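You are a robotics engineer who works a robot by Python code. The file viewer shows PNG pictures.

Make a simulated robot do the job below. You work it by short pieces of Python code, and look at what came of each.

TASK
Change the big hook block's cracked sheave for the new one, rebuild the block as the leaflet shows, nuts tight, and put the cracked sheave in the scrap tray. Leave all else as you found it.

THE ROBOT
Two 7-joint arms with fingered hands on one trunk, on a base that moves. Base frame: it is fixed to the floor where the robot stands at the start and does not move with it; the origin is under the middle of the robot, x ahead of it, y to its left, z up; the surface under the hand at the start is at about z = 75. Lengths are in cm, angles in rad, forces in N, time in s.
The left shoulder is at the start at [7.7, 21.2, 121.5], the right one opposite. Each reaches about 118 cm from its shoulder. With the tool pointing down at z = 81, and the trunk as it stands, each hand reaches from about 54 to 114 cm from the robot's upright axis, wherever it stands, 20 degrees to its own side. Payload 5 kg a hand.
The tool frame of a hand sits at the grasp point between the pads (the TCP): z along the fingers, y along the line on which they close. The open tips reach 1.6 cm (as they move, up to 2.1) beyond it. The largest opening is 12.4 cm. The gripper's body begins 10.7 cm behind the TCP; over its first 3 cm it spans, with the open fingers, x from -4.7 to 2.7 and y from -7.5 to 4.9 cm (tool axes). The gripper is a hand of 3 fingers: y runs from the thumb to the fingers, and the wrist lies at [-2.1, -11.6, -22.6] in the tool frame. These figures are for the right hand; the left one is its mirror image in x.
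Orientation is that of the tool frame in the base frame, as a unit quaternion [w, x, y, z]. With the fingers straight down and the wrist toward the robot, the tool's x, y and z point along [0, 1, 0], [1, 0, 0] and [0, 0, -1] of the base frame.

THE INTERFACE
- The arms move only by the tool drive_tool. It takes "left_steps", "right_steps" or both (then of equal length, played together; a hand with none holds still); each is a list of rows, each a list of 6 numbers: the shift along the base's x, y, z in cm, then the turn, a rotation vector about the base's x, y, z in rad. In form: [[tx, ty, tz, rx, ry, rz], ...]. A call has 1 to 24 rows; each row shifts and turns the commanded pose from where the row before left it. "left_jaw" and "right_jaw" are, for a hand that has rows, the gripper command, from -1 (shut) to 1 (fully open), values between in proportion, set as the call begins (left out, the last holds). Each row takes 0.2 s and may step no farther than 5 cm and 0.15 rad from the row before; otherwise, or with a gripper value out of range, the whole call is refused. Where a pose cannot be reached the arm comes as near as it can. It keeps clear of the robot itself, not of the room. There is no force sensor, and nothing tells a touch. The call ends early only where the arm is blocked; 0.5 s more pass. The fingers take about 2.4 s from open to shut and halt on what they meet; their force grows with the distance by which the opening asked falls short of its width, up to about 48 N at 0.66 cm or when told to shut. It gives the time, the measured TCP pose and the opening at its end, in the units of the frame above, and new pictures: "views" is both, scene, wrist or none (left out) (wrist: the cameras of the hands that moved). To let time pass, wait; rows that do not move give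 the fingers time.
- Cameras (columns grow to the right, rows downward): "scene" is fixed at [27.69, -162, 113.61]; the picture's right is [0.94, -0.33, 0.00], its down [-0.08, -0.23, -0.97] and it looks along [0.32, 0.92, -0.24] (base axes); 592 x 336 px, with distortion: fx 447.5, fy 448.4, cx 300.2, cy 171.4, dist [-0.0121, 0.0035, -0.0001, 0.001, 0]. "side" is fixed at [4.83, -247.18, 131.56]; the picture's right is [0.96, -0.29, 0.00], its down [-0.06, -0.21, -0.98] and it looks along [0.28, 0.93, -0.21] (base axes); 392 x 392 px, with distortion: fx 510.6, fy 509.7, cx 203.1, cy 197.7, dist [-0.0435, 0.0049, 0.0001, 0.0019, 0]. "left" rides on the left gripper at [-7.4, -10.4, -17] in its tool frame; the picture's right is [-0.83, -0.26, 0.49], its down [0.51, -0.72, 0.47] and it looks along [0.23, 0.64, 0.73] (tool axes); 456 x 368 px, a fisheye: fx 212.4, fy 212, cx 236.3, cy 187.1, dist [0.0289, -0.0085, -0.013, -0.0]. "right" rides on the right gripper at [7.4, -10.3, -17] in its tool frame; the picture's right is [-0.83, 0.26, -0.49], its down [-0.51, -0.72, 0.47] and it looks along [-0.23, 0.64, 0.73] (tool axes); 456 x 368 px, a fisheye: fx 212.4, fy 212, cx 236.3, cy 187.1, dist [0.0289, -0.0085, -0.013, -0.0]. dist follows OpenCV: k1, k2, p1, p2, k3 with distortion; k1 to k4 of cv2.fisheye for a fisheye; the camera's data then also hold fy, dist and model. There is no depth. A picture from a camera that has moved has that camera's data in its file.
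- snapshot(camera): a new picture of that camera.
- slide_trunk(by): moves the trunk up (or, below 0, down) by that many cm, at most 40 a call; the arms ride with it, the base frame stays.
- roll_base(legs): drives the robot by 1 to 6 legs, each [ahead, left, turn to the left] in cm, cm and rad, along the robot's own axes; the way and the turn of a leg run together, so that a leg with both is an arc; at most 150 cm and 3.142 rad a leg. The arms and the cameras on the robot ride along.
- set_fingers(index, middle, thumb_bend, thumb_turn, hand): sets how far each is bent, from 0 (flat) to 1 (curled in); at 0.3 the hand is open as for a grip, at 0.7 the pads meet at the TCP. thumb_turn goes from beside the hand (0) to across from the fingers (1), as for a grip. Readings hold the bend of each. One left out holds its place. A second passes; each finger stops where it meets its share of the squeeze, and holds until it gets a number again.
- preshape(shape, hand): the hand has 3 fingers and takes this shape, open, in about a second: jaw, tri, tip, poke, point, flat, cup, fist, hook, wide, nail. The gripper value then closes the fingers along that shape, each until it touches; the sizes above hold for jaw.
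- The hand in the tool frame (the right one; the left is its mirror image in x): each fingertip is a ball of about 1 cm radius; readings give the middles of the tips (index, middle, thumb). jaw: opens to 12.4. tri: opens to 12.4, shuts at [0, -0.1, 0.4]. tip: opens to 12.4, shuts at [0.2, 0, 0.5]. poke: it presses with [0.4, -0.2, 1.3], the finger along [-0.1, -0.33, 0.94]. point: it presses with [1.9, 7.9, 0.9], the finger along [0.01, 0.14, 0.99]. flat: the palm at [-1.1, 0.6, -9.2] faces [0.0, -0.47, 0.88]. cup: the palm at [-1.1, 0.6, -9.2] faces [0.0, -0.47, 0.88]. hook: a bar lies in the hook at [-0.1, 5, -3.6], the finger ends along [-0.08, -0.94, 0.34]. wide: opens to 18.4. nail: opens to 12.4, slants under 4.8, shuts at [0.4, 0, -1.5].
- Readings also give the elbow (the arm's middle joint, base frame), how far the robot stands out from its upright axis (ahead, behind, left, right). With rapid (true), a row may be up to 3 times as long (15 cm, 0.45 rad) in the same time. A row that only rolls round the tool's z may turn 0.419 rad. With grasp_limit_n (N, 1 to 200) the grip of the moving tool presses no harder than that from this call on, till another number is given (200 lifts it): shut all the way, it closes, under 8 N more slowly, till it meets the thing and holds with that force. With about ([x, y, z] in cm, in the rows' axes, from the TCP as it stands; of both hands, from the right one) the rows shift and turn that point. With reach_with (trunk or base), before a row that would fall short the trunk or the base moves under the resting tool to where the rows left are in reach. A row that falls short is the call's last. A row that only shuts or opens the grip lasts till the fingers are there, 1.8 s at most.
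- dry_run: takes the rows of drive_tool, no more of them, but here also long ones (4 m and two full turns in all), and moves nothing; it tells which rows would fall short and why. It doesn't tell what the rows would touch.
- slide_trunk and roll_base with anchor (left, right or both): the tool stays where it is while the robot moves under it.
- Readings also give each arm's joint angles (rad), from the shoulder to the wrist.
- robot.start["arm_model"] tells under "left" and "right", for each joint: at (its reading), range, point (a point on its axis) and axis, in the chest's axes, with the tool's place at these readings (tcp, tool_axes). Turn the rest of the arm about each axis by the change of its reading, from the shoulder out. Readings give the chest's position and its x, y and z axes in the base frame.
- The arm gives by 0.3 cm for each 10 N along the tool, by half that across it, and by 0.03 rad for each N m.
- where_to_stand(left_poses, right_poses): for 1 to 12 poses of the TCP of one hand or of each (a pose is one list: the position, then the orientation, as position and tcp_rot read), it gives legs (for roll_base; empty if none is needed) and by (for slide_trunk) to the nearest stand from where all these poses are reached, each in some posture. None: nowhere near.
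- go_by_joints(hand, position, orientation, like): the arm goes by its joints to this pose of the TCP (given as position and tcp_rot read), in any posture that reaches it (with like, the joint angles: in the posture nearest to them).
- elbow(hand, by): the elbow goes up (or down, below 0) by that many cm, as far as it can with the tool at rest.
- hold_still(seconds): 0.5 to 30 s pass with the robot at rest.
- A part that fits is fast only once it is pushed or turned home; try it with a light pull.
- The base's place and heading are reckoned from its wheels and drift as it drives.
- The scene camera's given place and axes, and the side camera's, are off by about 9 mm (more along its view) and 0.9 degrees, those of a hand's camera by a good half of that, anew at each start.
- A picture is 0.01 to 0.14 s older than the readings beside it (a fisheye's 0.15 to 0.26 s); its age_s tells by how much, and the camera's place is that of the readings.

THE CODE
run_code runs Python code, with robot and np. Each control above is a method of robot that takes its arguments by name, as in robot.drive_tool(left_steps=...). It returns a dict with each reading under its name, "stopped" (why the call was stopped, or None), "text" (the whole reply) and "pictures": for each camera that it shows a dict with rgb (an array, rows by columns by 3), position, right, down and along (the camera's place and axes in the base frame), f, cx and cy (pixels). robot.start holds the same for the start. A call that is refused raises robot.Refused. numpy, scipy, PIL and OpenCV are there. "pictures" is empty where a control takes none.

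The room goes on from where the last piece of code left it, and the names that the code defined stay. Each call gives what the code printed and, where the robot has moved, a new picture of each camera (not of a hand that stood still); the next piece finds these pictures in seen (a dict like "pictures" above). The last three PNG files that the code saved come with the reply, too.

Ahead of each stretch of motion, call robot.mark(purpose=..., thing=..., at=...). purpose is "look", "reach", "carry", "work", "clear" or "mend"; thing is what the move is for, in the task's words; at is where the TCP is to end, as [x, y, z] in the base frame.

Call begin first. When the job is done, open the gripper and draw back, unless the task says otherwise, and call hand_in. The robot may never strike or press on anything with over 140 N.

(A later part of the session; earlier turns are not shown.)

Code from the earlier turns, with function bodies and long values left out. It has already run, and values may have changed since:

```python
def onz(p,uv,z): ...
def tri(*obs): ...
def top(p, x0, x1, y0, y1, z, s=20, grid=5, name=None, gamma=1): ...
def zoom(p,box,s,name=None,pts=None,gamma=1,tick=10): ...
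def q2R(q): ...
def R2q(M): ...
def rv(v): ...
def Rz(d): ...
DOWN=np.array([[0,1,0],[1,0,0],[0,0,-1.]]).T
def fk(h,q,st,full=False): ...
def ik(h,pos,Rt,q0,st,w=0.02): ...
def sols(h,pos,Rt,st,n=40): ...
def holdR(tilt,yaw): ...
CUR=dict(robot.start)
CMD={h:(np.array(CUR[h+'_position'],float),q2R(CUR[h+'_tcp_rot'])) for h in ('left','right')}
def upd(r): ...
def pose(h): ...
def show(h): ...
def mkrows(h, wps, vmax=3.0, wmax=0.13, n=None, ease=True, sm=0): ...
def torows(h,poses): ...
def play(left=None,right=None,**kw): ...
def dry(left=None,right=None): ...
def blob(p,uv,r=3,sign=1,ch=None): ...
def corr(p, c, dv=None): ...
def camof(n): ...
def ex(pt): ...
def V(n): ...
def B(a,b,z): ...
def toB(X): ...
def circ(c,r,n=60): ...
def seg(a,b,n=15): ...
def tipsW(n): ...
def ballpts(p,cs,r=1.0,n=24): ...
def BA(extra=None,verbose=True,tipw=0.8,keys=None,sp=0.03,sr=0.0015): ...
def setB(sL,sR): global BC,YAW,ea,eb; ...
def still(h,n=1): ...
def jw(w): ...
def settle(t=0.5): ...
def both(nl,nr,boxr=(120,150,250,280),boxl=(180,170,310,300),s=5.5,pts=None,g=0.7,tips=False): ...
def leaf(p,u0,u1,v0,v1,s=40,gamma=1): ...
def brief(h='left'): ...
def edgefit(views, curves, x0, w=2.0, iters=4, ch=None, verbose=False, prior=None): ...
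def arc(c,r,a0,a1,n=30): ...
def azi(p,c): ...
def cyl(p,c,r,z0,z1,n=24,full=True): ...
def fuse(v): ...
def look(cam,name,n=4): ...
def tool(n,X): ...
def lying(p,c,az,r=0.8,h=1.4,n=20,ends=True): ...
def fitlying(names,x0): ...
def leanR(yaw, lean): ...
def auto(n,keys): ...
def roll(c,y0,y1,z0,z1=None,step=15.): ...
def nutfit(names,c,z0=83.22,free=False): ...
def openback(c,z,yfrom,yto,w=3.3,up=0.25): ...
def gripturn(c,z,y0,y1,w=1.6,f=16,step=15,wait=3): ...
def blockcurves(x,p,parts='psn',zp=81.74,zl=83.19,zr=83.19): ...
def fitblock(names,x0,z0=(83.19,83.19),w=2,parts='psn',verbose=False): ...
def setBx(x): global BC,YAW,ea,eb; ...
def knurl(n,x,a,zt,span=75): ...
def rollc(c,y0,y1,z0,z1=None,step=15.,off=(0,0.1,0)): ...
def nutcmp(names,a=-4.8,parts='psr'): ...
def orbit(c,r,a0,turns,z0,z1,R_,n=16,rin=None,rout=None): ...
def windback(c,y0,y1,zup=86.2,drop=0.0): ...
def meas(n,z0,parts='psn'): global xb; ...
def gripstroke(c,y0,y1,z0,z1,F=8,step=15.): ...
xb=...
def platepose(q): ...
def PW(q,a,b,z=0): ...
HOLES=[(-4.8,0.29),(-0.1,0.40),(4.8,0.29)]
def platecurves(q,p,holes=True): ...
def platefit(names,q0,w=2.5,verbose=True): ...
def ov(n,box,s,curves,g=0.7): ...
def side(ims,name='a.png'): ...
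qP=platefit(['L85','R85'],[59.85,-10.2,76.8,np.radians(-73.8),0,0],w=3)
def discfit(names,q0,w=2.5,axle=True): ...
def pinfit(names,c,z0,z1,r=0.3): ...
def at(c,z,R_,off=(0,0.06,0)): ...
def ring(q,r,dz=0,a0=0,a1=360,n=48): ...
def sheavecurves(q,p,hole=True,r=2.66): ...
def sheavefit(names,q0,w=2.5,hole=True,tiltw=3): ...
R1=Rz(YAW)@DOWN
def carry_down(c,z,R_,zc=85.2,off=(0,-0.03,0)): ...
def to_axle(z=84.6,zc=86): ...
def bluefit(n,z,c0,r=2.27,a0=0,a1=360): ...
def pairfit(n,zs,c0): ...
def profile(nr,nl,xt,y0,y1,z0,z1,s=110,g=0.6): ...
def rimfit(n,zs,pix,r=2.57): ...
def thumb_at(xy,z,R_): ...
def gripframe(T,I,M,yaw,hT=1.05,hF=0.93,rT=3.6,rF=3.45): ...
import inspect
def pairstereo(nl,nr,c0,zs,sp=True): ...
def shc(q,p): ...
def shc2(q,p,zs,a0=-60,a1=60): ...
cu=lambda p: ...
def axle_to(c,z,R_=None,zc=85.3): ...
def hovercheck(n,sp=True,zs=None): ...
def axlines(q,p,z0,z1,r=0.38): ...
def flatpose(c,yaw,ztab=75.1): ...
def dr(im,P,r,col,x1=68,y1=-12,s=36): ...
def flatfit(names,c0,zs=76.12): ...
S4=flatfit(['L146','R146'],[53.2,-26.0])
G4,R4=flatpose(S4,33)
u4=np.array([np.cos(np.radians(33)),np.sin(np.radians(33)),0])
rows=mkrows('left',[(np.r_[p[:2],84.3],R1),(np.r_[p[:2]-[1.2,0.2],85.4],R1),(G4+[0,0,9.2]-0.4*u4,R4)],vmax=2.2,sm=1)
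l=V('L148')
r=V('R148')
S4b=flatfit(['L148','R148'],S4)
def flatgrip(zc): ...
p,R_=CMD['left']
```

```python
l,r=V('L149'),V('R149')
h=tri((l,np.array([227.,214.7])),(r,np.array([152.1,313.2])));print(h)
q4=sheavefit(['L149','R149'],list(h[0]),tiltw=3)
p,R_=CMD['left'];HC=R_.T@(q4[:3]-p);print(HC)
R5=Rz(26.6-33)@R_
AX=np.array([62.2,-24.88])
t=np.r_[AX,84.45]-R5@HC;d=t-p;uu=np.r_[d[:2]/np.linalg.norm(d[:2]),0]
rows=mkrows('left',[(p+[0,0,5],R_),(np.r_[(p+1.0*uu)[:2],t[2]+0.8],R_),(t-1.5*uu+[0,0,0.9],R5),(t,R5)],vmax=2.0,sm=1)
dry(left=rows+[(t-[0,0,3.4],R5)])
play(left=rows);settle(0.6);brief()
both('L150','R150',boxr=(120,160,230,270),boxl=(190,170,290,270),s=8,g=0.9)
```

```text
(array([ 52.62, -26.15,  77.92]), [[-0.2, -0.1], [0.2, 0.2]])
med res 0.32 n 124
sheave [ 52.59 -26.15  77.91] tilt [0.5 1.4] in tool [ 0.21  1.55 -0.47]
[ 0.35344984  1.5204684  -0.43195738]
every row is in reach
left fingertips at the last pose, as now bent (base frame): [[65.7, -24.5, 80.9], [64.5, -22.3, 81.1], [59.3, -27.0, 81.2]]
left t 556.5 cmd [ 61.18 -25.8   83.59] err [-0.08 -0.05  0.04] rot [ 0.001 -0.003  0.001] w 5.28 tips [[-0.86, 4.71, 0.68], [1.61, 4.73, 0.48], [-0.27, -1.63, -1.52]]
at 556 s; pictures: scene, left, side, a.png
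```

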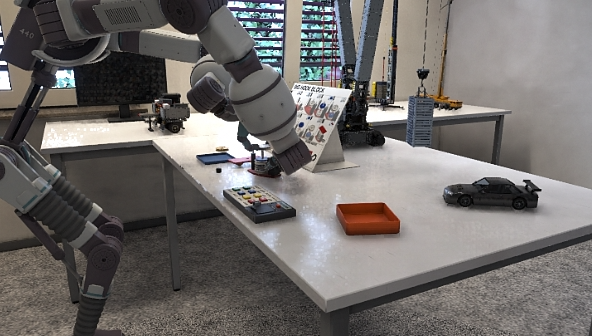

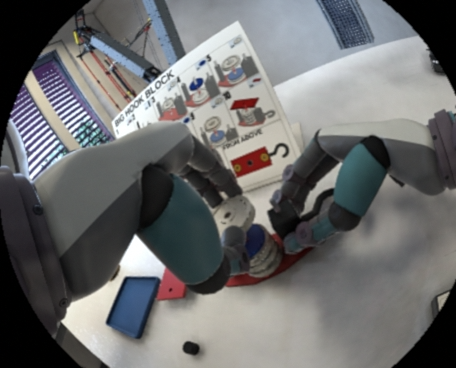

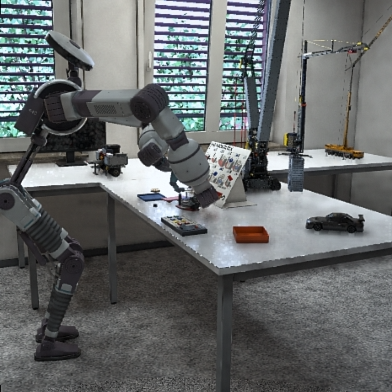

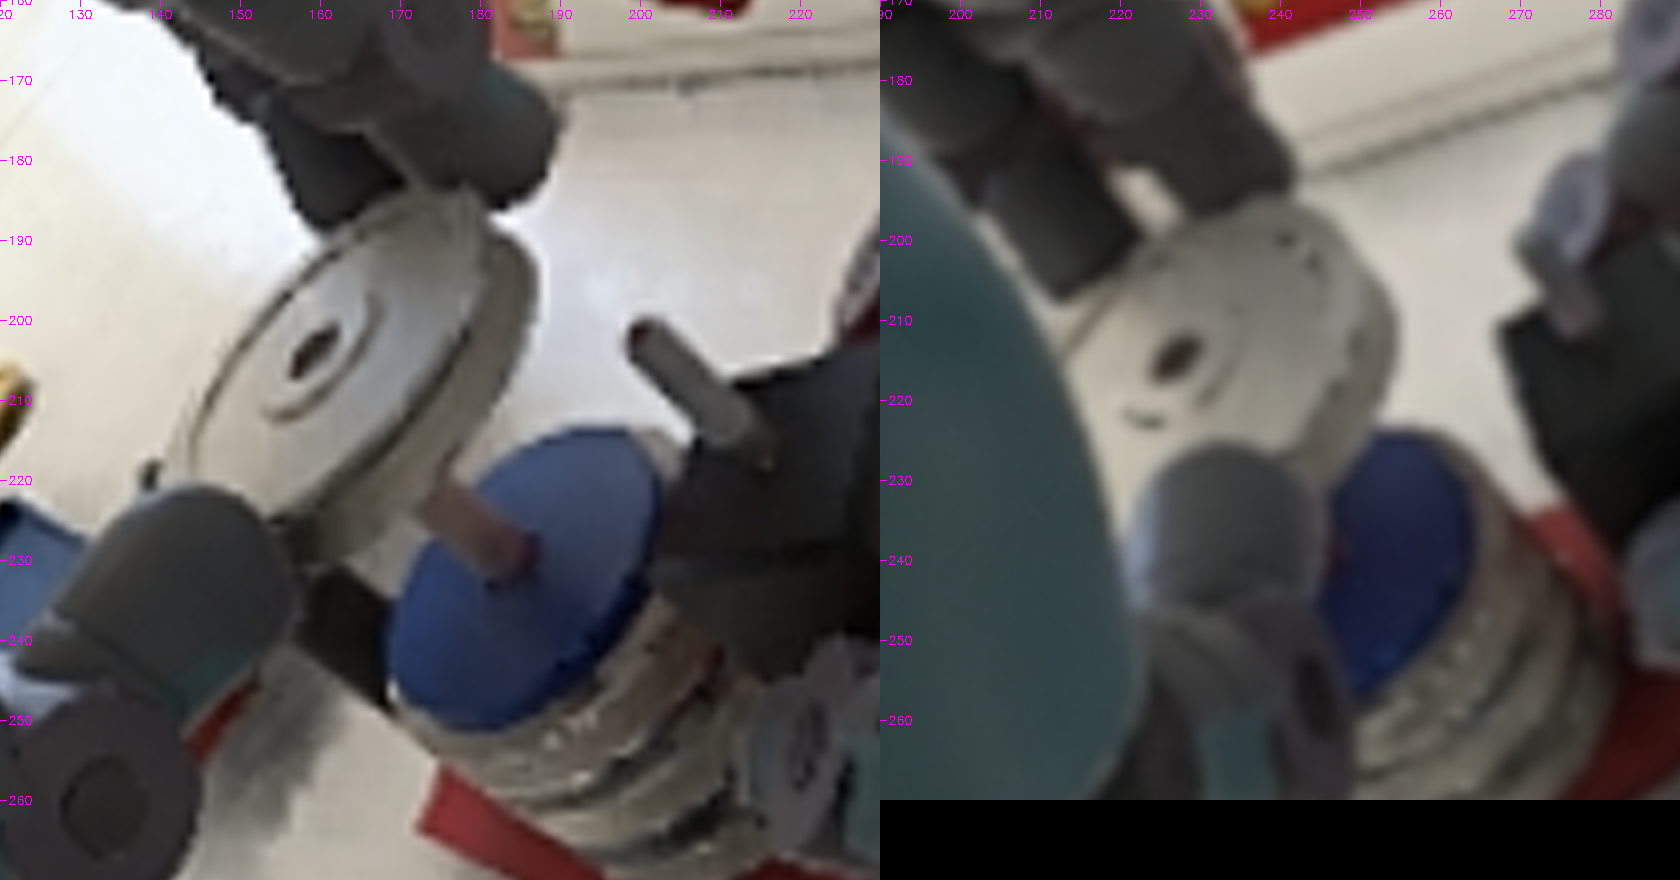

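```python
def topcheck(n,q0):
    l,r=V('L%d'%n),V('R%d'%n)
    qh=edgefit([l,r],lambda q,p:[ring([q[0],q[1],q[2],0,0],0.40,0,n=20)],list(q0[:3]),w=2.5,iters=6,verbose=True);print('hole',qh.round(2))
    def sc(q,p):
        a=azi(p,np.array(q[:3]))
        if p is l: return [arc(q[:3],2.27,a+20,a+150,24)]
        return [arc(q[:3],2.27,a+150,a+185,8),arc(q[:3],2.27,a-120,a-60,14),arc(q[:3]-np.array([0,0,0.49]),2.27,a-60,a+20,14),arc(q[:3],2.27,a+90,a+140,10)]
    qb=edgefit([l,r],sc,[62.1,-24.85,80.2],w=3,iters=6,verbose=True,ch=[-0.6,-0.4,1.0]);print('seated spacer',qb.round(2))
    qa2=edgefit([r],lambda q,p:axlines(q,p,80.5,81.6,0.38),qb[:2],w=2.5,iters=6,verbose=True,prior=lambda q:[(q[1]-qb[1])*5]);print('axle',qa2.round(2))
    cu=lambda p:sheavecurves(np.r_[qh,0,0],p,True,2.62)+sc(qb,p)+axlines(qa2,p,80.2,82.8)
    side([ov('L%d'%n,(205,190,280,265),11,cu(l),0.9),ov('R%d'%n,(135,175,215,255),10,cu(r),0.9)],'a.png');return qh,qb,qa2
l,r=V('L150'),V('R150')
h=tri((l,np.array([227.,214.7])),(r,np.array([159.3,204.])));print(h)
qh,qb,qa2=topcheck(150,h[0])
show('right')
```

```text
(array([ 62.27, -25.03,  84.45]), [[-0.0, -0.0], [0.0, 0.0]])
med res 0.22 n 40
hole [ 62.26 -25.02  84.46]
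med res 0.22 n 53
seated spacer [ 61.92 -24.75  80.3 ]
med res 0.27 n 28
axle [ 61.93 -24.74]
right t 556.5 pos [ 64.63 -29.2   78.65] err [0.17 0.05 0.  ] rot err [ 0.    -0.002 -0.001] w 1.95 tips [[0.92, 1.94, 0.45], [-1.58, 2.05, 0.52], [-0.02, -2.42, 0.29]] bend [0.64, 0.63, 0.61, 1.0] elbow [39.3, -57.02, 124.02] q [-0.864, 2.265, 0.344, 1.492, 0.7, 0.962, 1.82]
at 556 s; pictures: a.png
```

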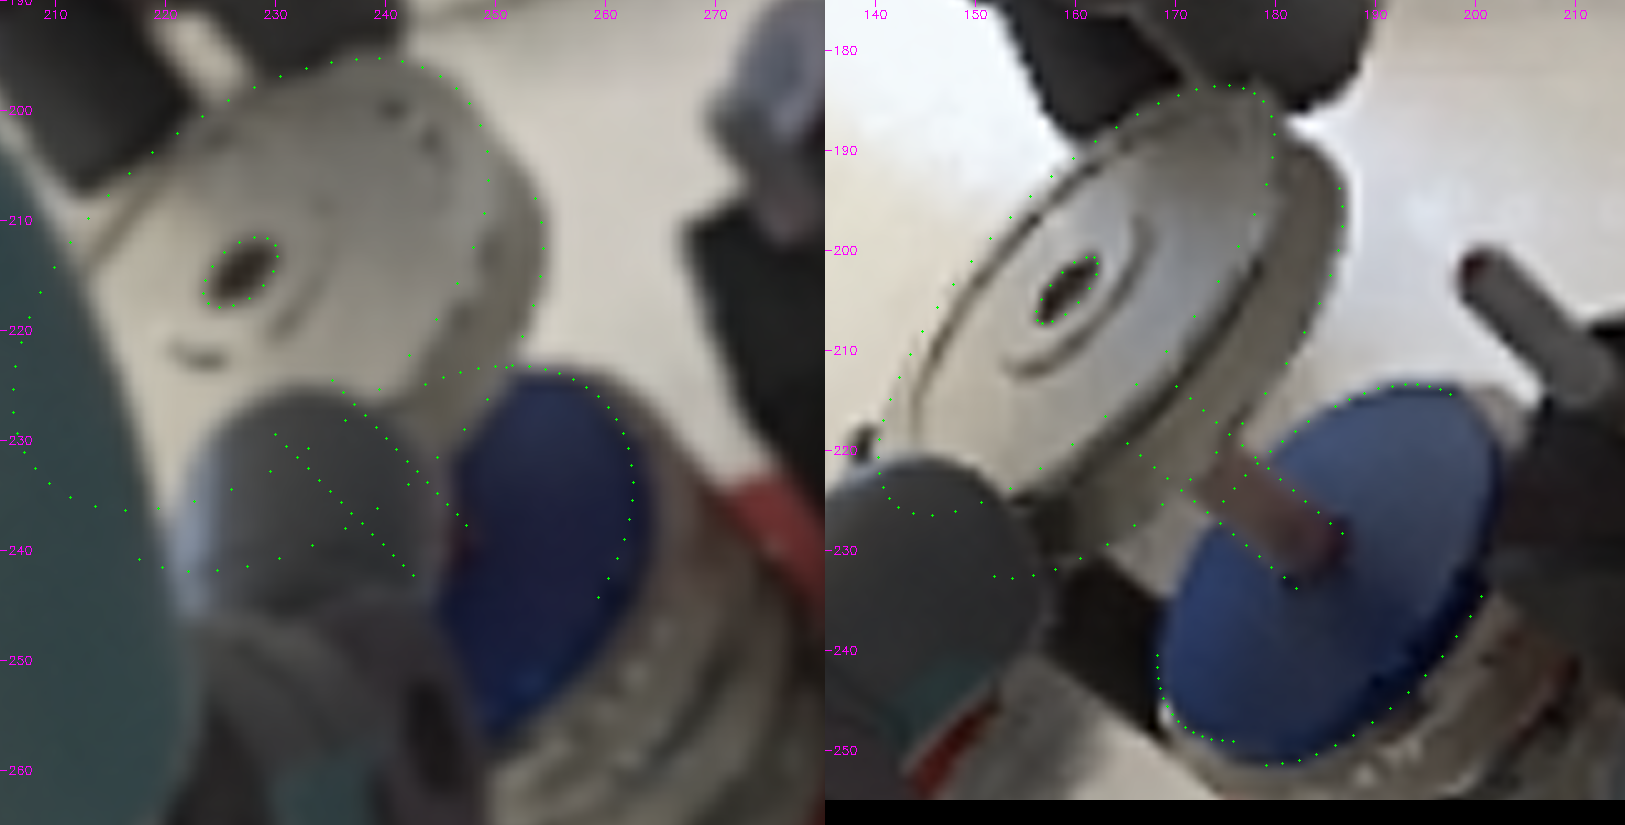

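```python
p,R_=CMD['left'];d=np.array([-0.28,0.2,-0.2])
play(left=[(p+0.6*d,R_),(p+d,R_)]);settle(0.5);brief()
qh,qb,qa2=topcheck(151,qh+d)
```

```text
left t 557.8 cmd [ 60.9  -25.6   83.39] err [-0.04 -0.23  0.01] rot [ 0.    -0.004  0.001] w 5.28 tips [[-0.86, 4.71, 0.68], [1.61, 4.73, 0.48], [-0.27, -1.63, -1.52]]
Traceback (most recent call last):
  File "code196", line 3, in <module>
    qh,qb,qa2=topcheck(151,qh+d)
              ~~~~~~~~^^^^^^^^^^
  File "code195", line 2, in topcheck
    l,r=V('L%d'%n),V('R%d'%n)
        ~^^^^^^^^^
  File "code12", line 69, in V
    def V(n): return corr(VIEWS[n],CAL[camof(n)],DV.get(n))
                          ~~~~~^^^
KeyError: 'L151'
at 558 s; pictures: scene, side
```

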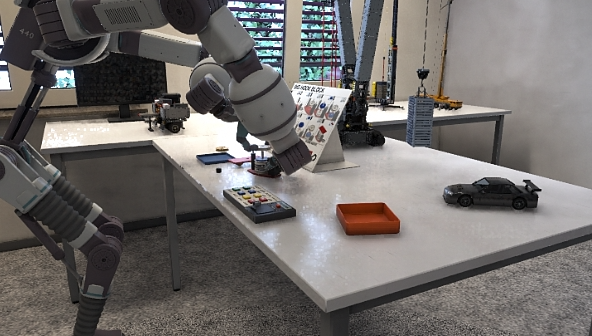

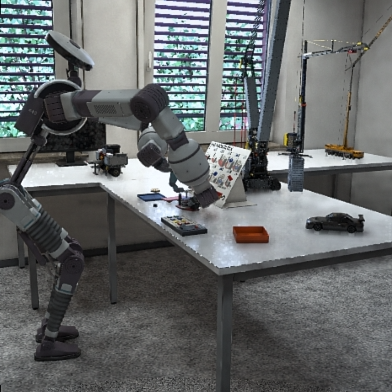

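```python
look('left','L151');look('right','R151')
qh,qb,qa2=topcheck(151,qh+d)
```

```text
med res 0.31 n 40
hole [ 61.98 -25.    84.33]
med res 0.19 n 53
seated spacer [ 61.93 -24.89  80.34]
med res 0.38 n 23
axle [ 61.89 -24.88]
at 558 s; pictures: a.png
```

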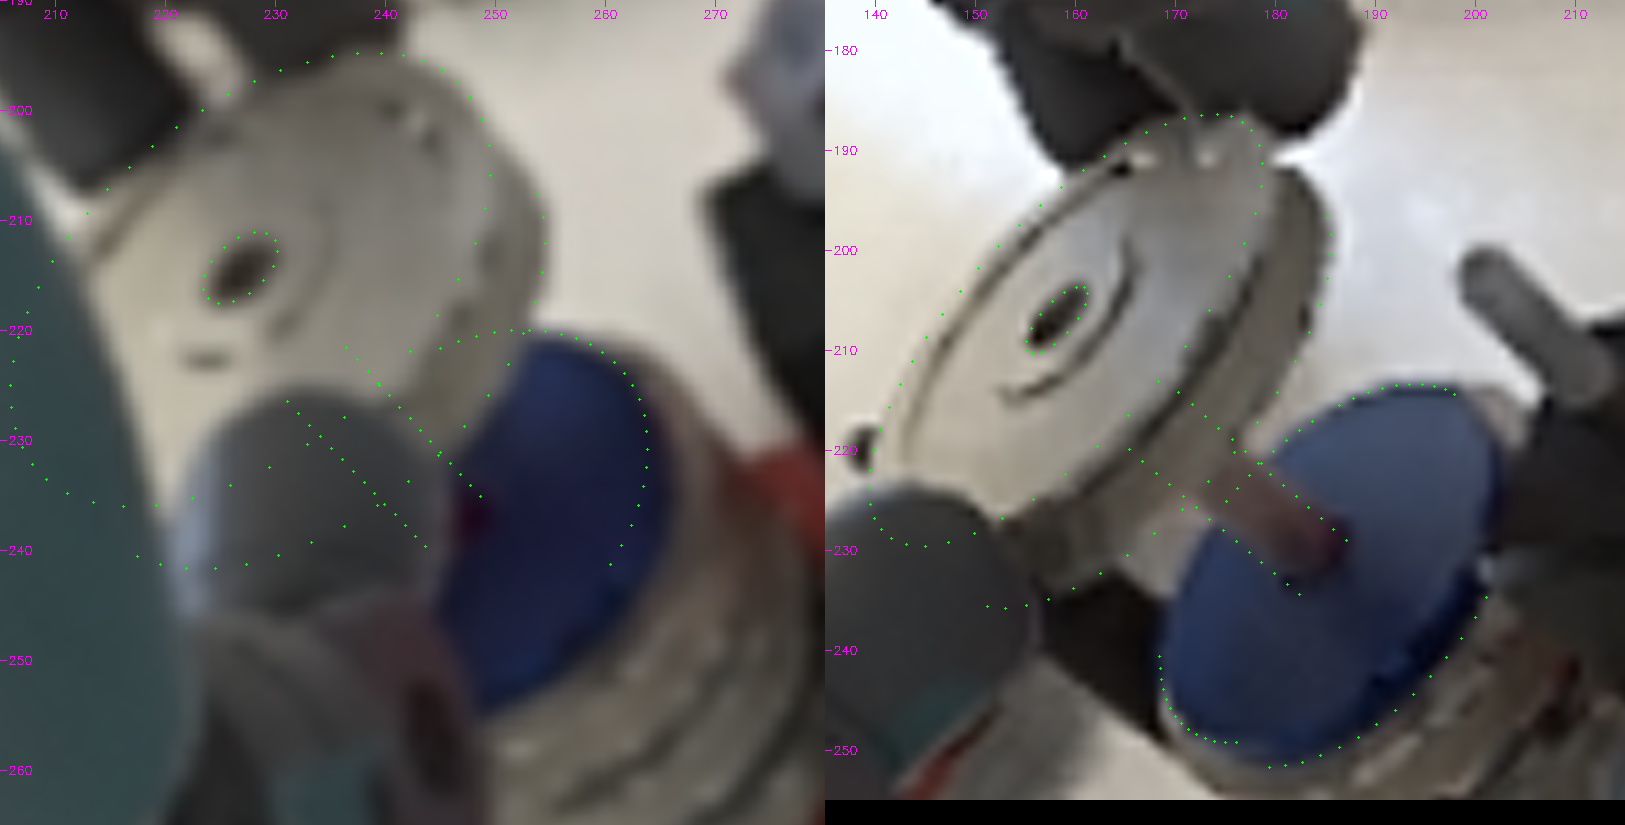

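```python
p,R_=CMD['left'];c=p[:2]+np.array([-0.11,0.1])
play(left=[(np.r_[c,z],R_) for z in (83.3,83.1,82.9,82.7,82.45,82.2,81.9,81.6)]);settle(0.5);brief()
both('L152','R152',boxr=(130,170,230,270),boxl=(190,170,290,270),s=8,g=0.9)
```

```text
left t 560.1 cmd [ 60.79 -25.5   81.6 ] err [ 0.02 -0.05  0.01] rot [ 0.002 -0.001  0.001] w 5.28 tips [[-0.86, 4.71, 0.68], [1.51, 4.69, 0.51], [-0.27, -1.63, -1.52]]
at 560 s; pictures: scene, left, side, a.png
```

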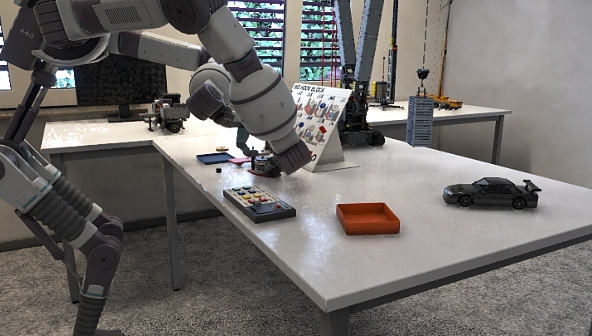

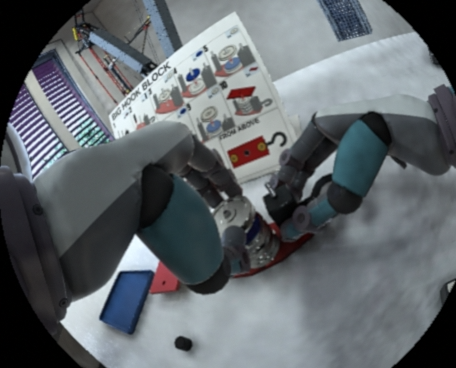

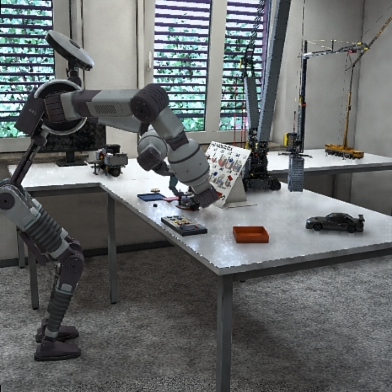

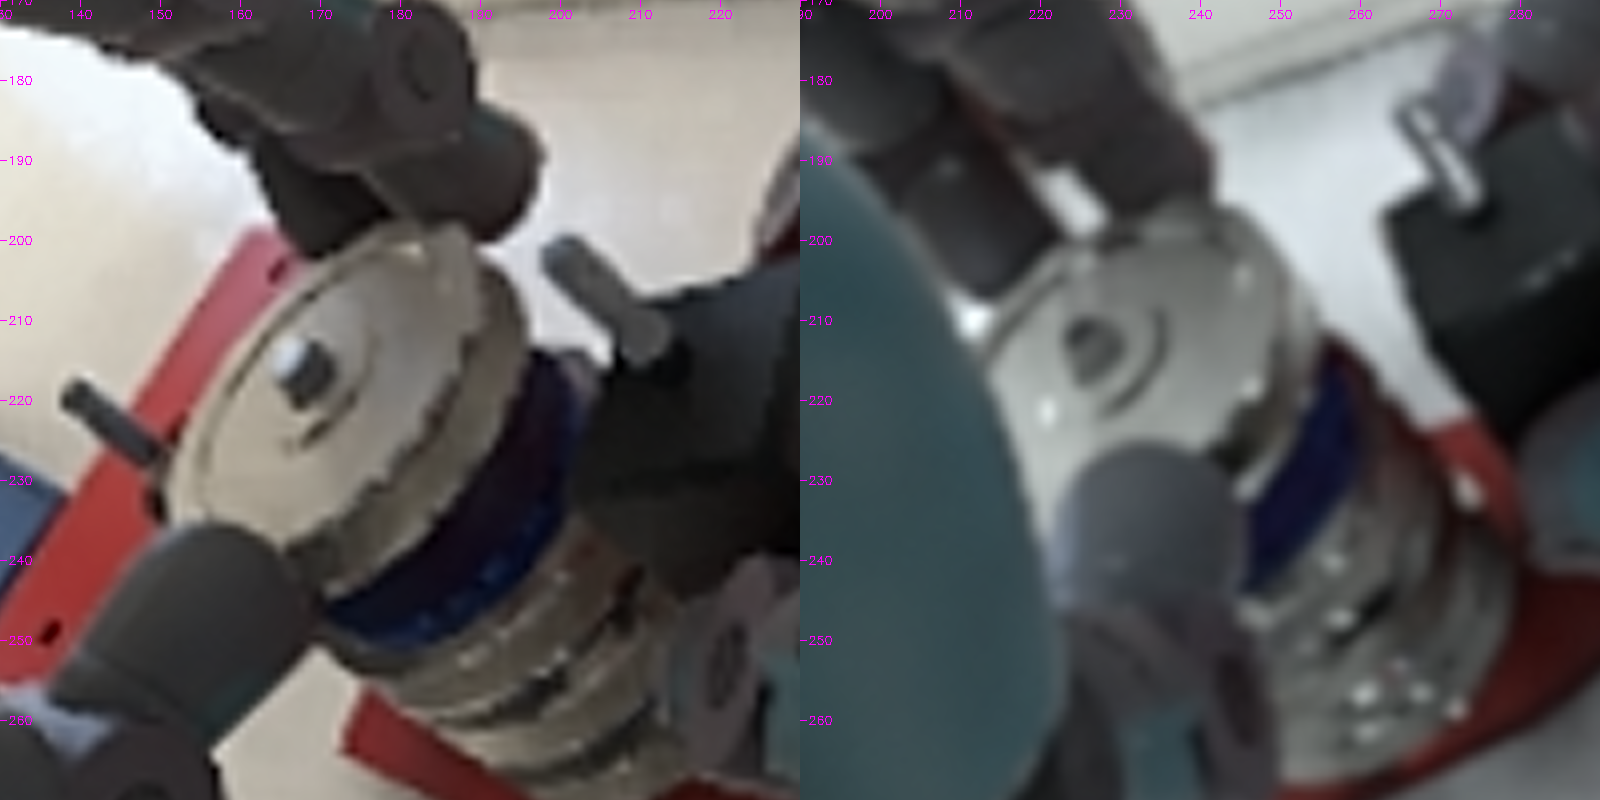

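```python
p,R_=CMD['left'];c=p[:2];u5=np.array([np.cos(np.radians(26.6)),np.sin(np.radians(26.6)),0])
play(left=[(np.r_[c,z],R_) for z in (81.2,80.8,80.5,80.35,80.3)]);brief()
robot.mark(purpose='clear',thing='top sheave',at=[60.3,-24.5,87])
upd(robot.set_fingers(index=0.36,middle=0.36,hand='left'));brief()
p,R_=CMD['left']
play(left=[(p-0.25*u5,R_),(p-0.45*u5+[0,0,0.5],R_),(p-0.5*u5+[0,0,1.8],R_),(p-0.5*u5+[0,0,3.4],R_),(p-0.5*u5+[0,0.5,5],R_),(p-0.5*u5+[0,1.5,6],R_)])
upd(robot.preshape(shape='tri',hand='left'));settle(0.5);brief()
look('left','L153');look('right','R153')
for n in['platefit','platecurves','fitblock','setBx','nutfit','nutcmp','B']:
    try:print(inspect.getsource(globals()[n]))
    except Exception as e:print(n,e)
print(PW,qP,xb)
side([zoom(V('L153'),(120,180,340,368),4.5,gamma=0.9),zoom(V('R153'),(100,170,260,330),5,gamma=0.9)],'a.png')
```

```text
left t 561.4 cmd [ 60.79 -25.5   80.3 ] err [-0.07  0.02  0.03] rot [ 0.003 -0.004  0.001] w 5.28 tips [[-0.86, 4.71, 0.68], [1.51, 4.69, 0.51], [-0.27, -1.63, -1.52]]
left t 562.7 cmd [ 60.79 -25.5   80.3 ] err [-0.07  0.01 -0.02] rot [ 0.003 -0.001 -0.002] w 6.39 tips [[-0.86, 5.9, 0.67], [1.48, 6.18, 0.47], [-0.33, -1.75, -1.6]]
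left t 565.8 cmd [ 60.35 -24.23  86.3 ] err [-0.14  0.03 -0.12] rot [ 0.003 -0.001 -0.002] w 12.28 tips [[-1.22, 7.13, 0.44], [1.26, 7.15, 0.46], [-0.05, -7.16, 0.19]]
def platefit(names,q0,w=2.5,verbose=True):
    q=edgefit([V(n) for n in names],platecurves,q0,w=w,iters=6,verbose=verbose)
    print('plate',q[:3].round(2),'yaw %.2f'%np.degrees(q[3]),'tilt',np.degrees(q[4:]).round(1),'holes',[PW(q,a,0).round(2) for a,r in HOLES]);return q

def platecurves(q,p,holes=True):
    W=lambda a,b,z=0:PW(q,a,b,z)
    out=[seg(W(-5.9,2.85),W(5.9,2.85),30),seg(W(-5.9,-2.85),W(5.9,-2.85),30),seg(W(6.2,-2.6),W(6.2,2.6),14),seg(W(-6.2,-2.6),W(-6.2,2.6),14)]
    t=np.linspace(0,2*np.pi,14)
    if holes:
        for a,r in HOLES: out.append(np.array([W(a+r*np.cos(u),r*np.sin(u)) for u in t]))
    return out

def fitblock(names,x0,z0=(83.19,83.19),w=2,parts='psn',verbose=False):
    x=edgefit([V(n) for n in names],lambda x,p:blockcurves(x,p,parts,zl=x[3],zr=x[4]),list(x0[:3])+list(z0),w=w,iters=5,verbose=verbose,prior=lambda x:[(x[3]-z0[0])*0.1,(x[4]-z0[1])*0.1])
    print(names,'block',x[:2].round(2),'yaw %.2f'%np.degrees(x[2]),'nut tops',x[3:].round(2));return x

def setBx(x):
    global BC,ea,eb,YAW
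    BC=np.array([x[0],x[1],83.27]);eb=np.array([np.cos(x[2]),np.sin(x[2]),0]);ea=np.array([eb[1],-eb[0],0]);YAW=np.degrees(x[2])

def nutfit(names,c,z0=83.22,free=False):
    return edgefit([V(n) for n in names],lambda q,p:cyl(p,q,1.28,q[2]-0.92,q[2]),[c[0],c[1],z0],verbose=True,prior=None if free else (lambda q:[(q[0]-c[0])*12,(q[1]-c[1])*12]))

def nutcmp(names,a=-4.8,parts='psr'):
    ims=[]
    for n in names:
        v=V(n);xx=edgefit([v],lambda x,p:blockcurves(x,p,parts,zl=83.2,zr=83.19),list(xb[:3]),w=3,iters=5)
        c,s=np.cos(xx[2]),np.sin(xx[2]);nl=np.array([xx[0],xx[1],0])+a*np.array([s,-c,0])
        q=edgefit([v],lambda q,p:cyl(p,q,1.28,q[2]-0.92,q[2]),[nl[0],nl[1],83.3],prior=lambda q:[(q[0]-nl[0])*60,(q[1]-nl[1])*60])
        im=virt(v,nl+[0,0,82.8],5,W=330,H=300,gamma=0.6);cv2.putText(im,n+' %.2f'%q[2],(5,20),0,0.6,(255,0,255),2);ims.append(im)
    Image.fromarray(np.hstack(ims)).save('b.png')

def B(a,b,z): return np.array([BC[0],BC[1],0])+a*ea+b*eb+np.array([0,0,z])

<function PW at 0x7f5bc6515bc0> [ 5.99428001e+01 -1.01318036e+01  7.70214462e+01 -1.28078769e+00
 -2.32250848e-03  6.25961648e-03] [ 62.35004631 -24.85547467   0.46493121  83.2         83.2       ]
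at 566 s; pictures: scene, left, side, a.png
```

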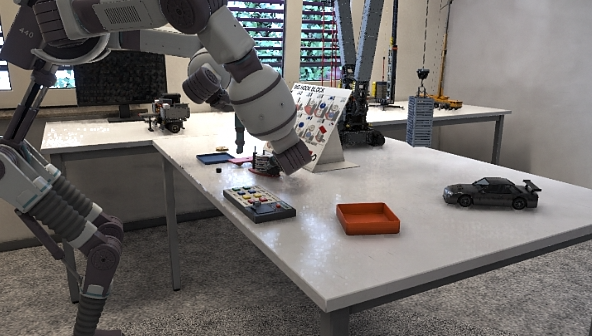

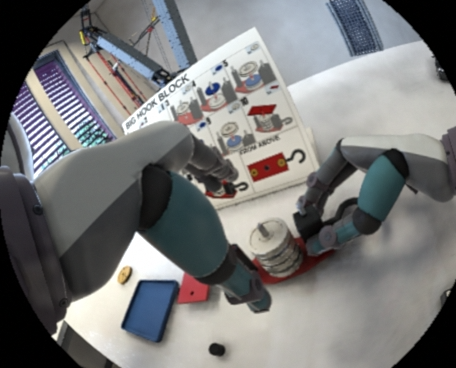

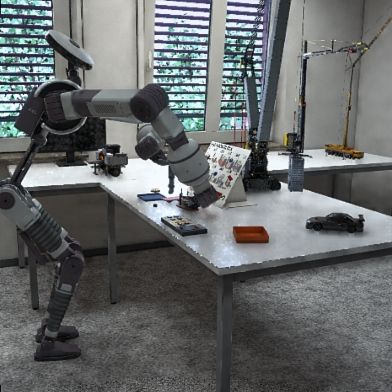

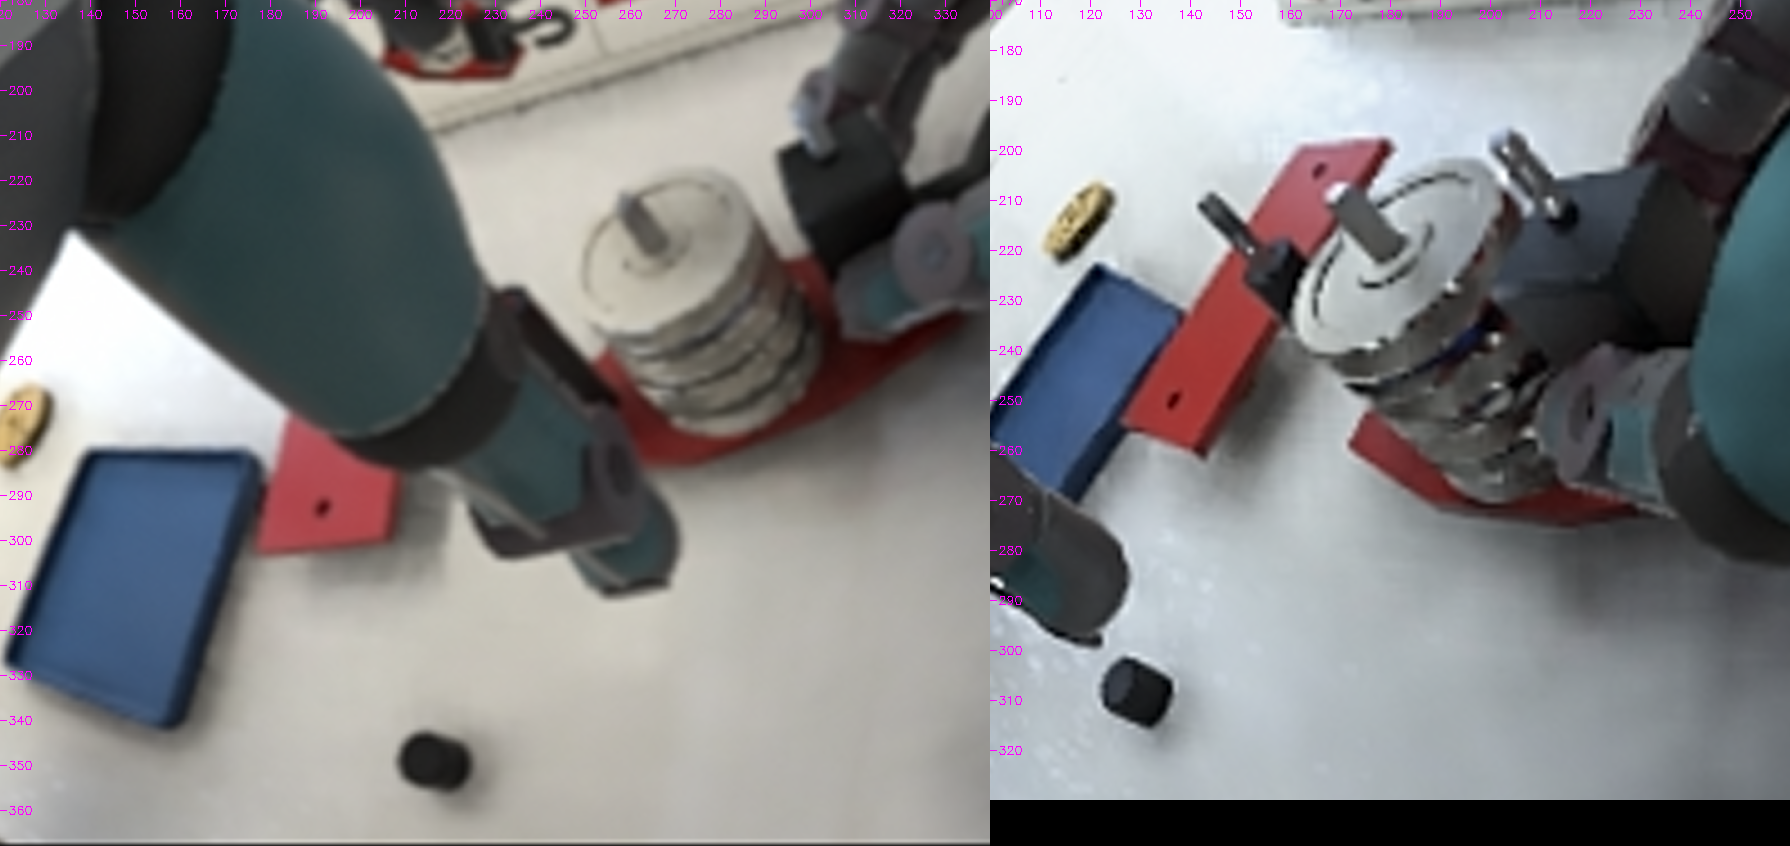

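```python
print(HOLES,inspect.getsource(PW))
qP2=platefit(['R153'],qP) if False else qP
RP=Rz(np.degrees(qP[3]))@DOWN
p,R_=CMD['left']
rows=mkrows('left',[(np.r_[60.1,-15,86.5],Rz(-25)@DOWN),(np.r_[qP[:2],83.5],RP),(np.r_[qP[:2],79.6],RP)],vmax=2,wmax=0.135,sm=1)
dry(left=rows)
robot.mark(purpose='reach',thing='top plate',at=[59.9,-10.1,77.1])
play(left=rows,left_jaw=jw(7.2));settle(0.5);brief()
look('left','L154');look('right','R154')
qP2=platefit(['L154','R154'],qP)
l,r=V('L154'),V('R154')
side([ov('L154',(170,150,330,310),5.5,platecurves(qP2,l)+[ballpts(l,tipsW('L154'))],0.9),ov('R154',(100,170,210,280),7,platecurves(qP2,r),0.9)],'a.png')
```

```text
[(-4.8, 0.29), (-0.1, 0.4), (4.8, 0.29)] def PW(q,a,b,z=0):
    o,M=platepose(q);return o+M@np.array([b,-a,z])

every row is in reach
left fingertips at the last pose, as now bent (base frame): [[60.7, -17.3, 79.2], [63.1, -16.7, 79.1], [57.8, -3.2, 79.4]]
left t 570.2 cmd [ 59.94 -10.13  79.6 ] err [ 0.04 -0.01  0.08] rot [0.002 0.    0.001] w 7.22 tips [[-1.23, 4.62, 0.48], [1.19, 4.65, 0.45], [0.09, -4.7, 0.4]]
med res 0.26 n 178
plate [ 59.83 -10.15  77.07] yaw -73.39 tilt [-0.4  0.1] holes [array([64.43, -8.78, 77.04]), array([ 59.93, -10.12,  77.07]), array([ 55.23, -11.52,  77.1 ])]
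at 570 s; pictures: scene, left, side, a.png
```

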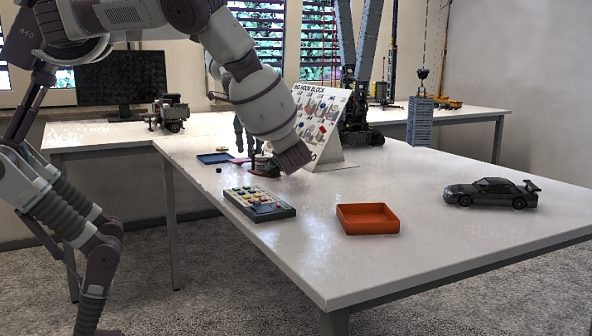

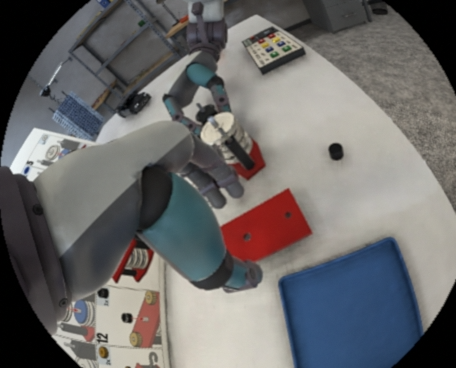

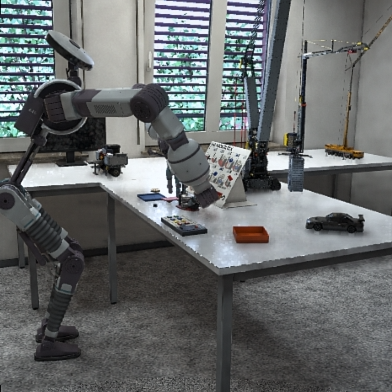

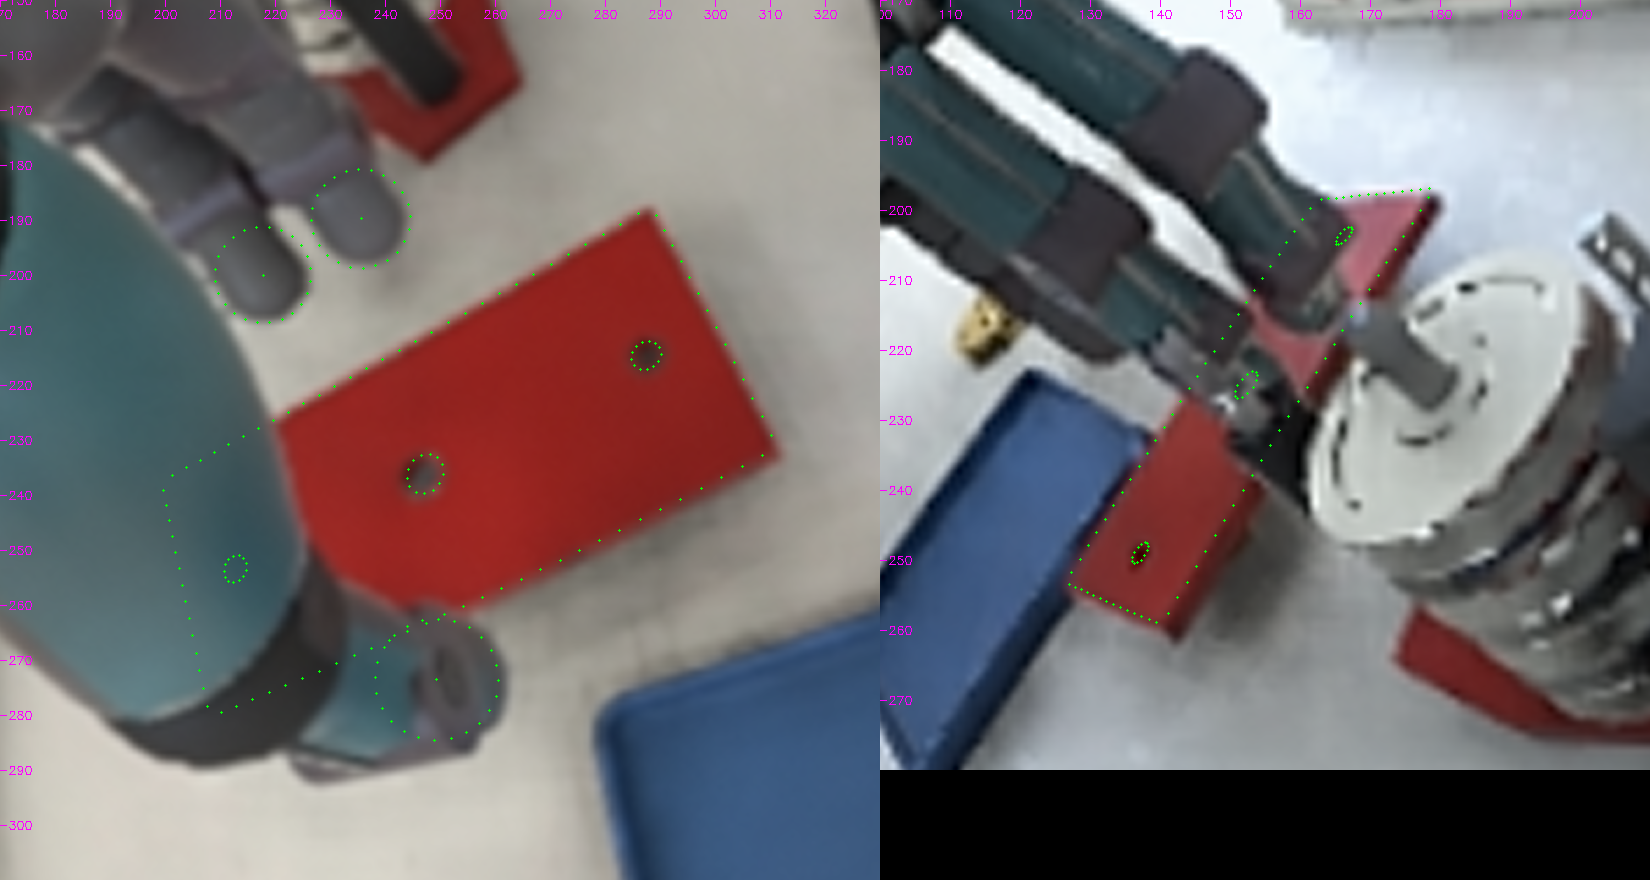

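```python
c=np.array([59.9,-10.16])
play(left=mkrows('left',[(np.r_[c,77.1],RP)],n=5),left_jaw=jw(6.8),grasp_limit_n=7);brief()
play(left=still('left',3),left_jaw=-1,grasp_limit_n=7);brief()
robot.mark(purpose='carry',thing='top plate',at=[62.1,-24.9,84.5])
play(left=[(np.r_[c,z],RP) for z in (77.3,77.8,78.6,79.4,79.7)]);settle(0.5);brief()
look('left','L155');look('right','R155')
qH=platefit(['L155','R155'],qP2+np.array([0,0,2.6,0,0,0]))
l,r=V('L155'),V('R155')
side([ov('L155',(170,150,330,310),5.5,platecurves(qH,l)+[ballpts(l,tipsW('L155'))],0.9),ov('R155',(90,160,200,270),7,platecurves(qH,r),0.9)],'a.png')
print(tipsW('L155').round(2))
```

```text
left t 571.5 cmd [ 59.9  -10.16  77.1 ] err [ 0.02 -0.11 -0.02] rot [0.002 0.002 0.001] w 6.76 tips [[-1.25, 4.3, 0.47], [1.29, 4.43, 0.49], [0.04, -4.48, 0.38]]
left t 573.1 cmd [ 59.9  -10.16  77.1 ] err [ 0.04 -0.11 -0.01] rot [0.002 0.    0.001] w 5.39 tips [[-1.33, 3.55, 0.49], [1.27, 3.65, 0.45], [-0.06, -3.74, 0.35]]
left t 574.9 cmd [ 59.9  -10.16  79.7 ] err [ 0.12 -0.02  0.1 ] rot [0.002 0.    0.001] w 5.34 tips [[-1.33, 3.55, 0.49], [1.27, 3.65, 0.45], [-0.03, -3.92, 0.45]]
med res 0.29 n 169
plate [ 59.81 -10.07  79.49] yaw -73.00 tilt [-1.4  0.2] holes [array([64.4 , -8.67, 79.37]), array([ 59.91, -10.04,  79.49]), array([ 55.23, -11.47,  79.61])]
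[[ 59.63 -13.92  79.18]
 [ 62.14 -13.27  79.21]
 [ 58.73  -6.39  79.23]]
at 575 s; pictures: scene, left, side, a.png
```

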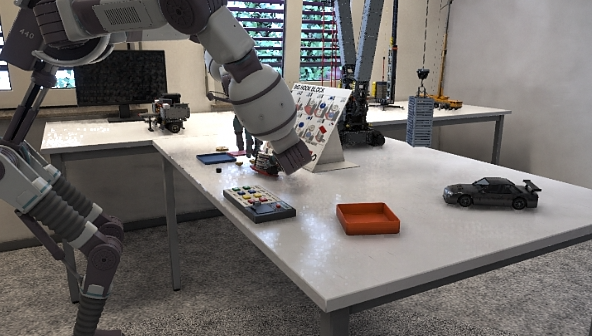

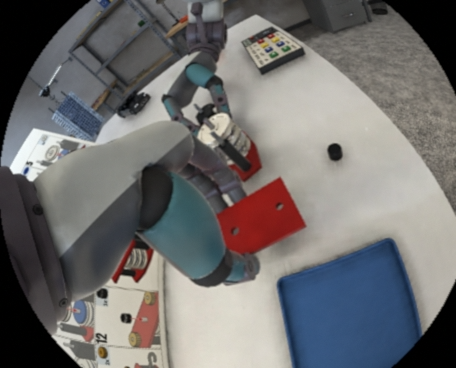

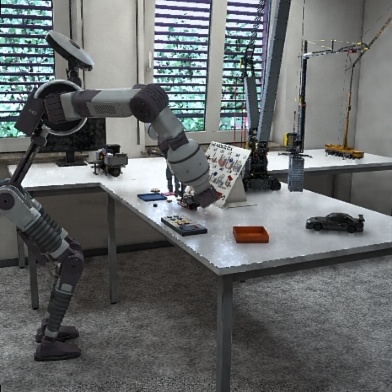

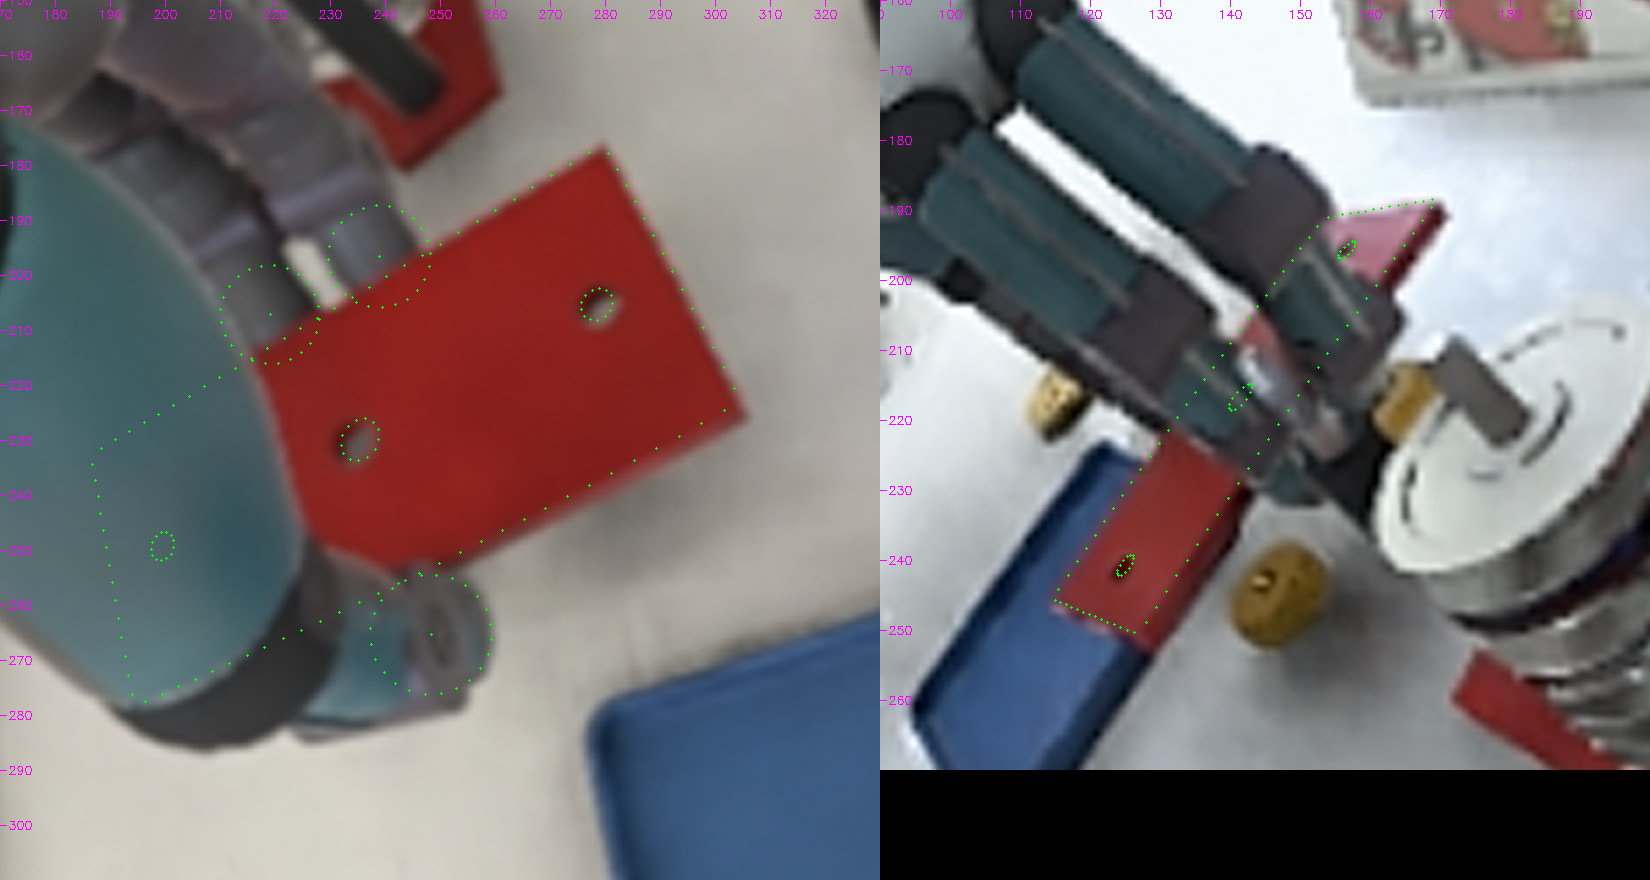

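```python
def pinlines(c,p,z0,z1,r):
    a=azi(p,np.r_[c[:2],z1]);out=[]
    for s in(87,-87):
        e=arc(np.r_[c[:2],0],r,a+s,a+s,1)[0];out.append(seg(e+[0,0,z0],e+[0,0,z1],10))
    return out
def pins(x):
    c,s=np.cos(x[2]),np.sin(x[2]);ea_=np.array([s,-c]);return [np.array(x[:2])+a*ea_ for a in(-4.8,-0.1,4.8)]
def pinscurves(x,p,which=(0,1,2),top=True):
    P=pins(x);out=[]
    for i in which:
        r_,z1=((0.25,83.3),(0.37,82.85),(0.25,83.3))[i]
        out+=pinlines(P[i],p,81.6,z1-0.25,r_)
        if top: a=azi(p,np.r_[P[i],z1]);out.append(arc(np.r_[P[i],z1-0.03],r_*0.8,a+120,a+240,6))
    return out
l,r=V('L153'),V('R153')
xk=edgefit([l,r],lambda x,p:pinscurves(x,p,(1,2) if p is l else (0,1,2)),[62.25,-24.9,0.465],w=3,iters=6,verbose=True);print(xk[:2],np.degrees(xk[2]))
side([ov('L153',(240,190,320,260),10,pinscurves(xk,l),0.9),ov('R153',(130,185,225,245),10,pinscurves(xk,r),0.9)],'a.png')
```

```text
med res 0.31 n 88
[ 62.5747767  -24.83546171] 25.758087368354282
at 575 s; pictures: a.png
```

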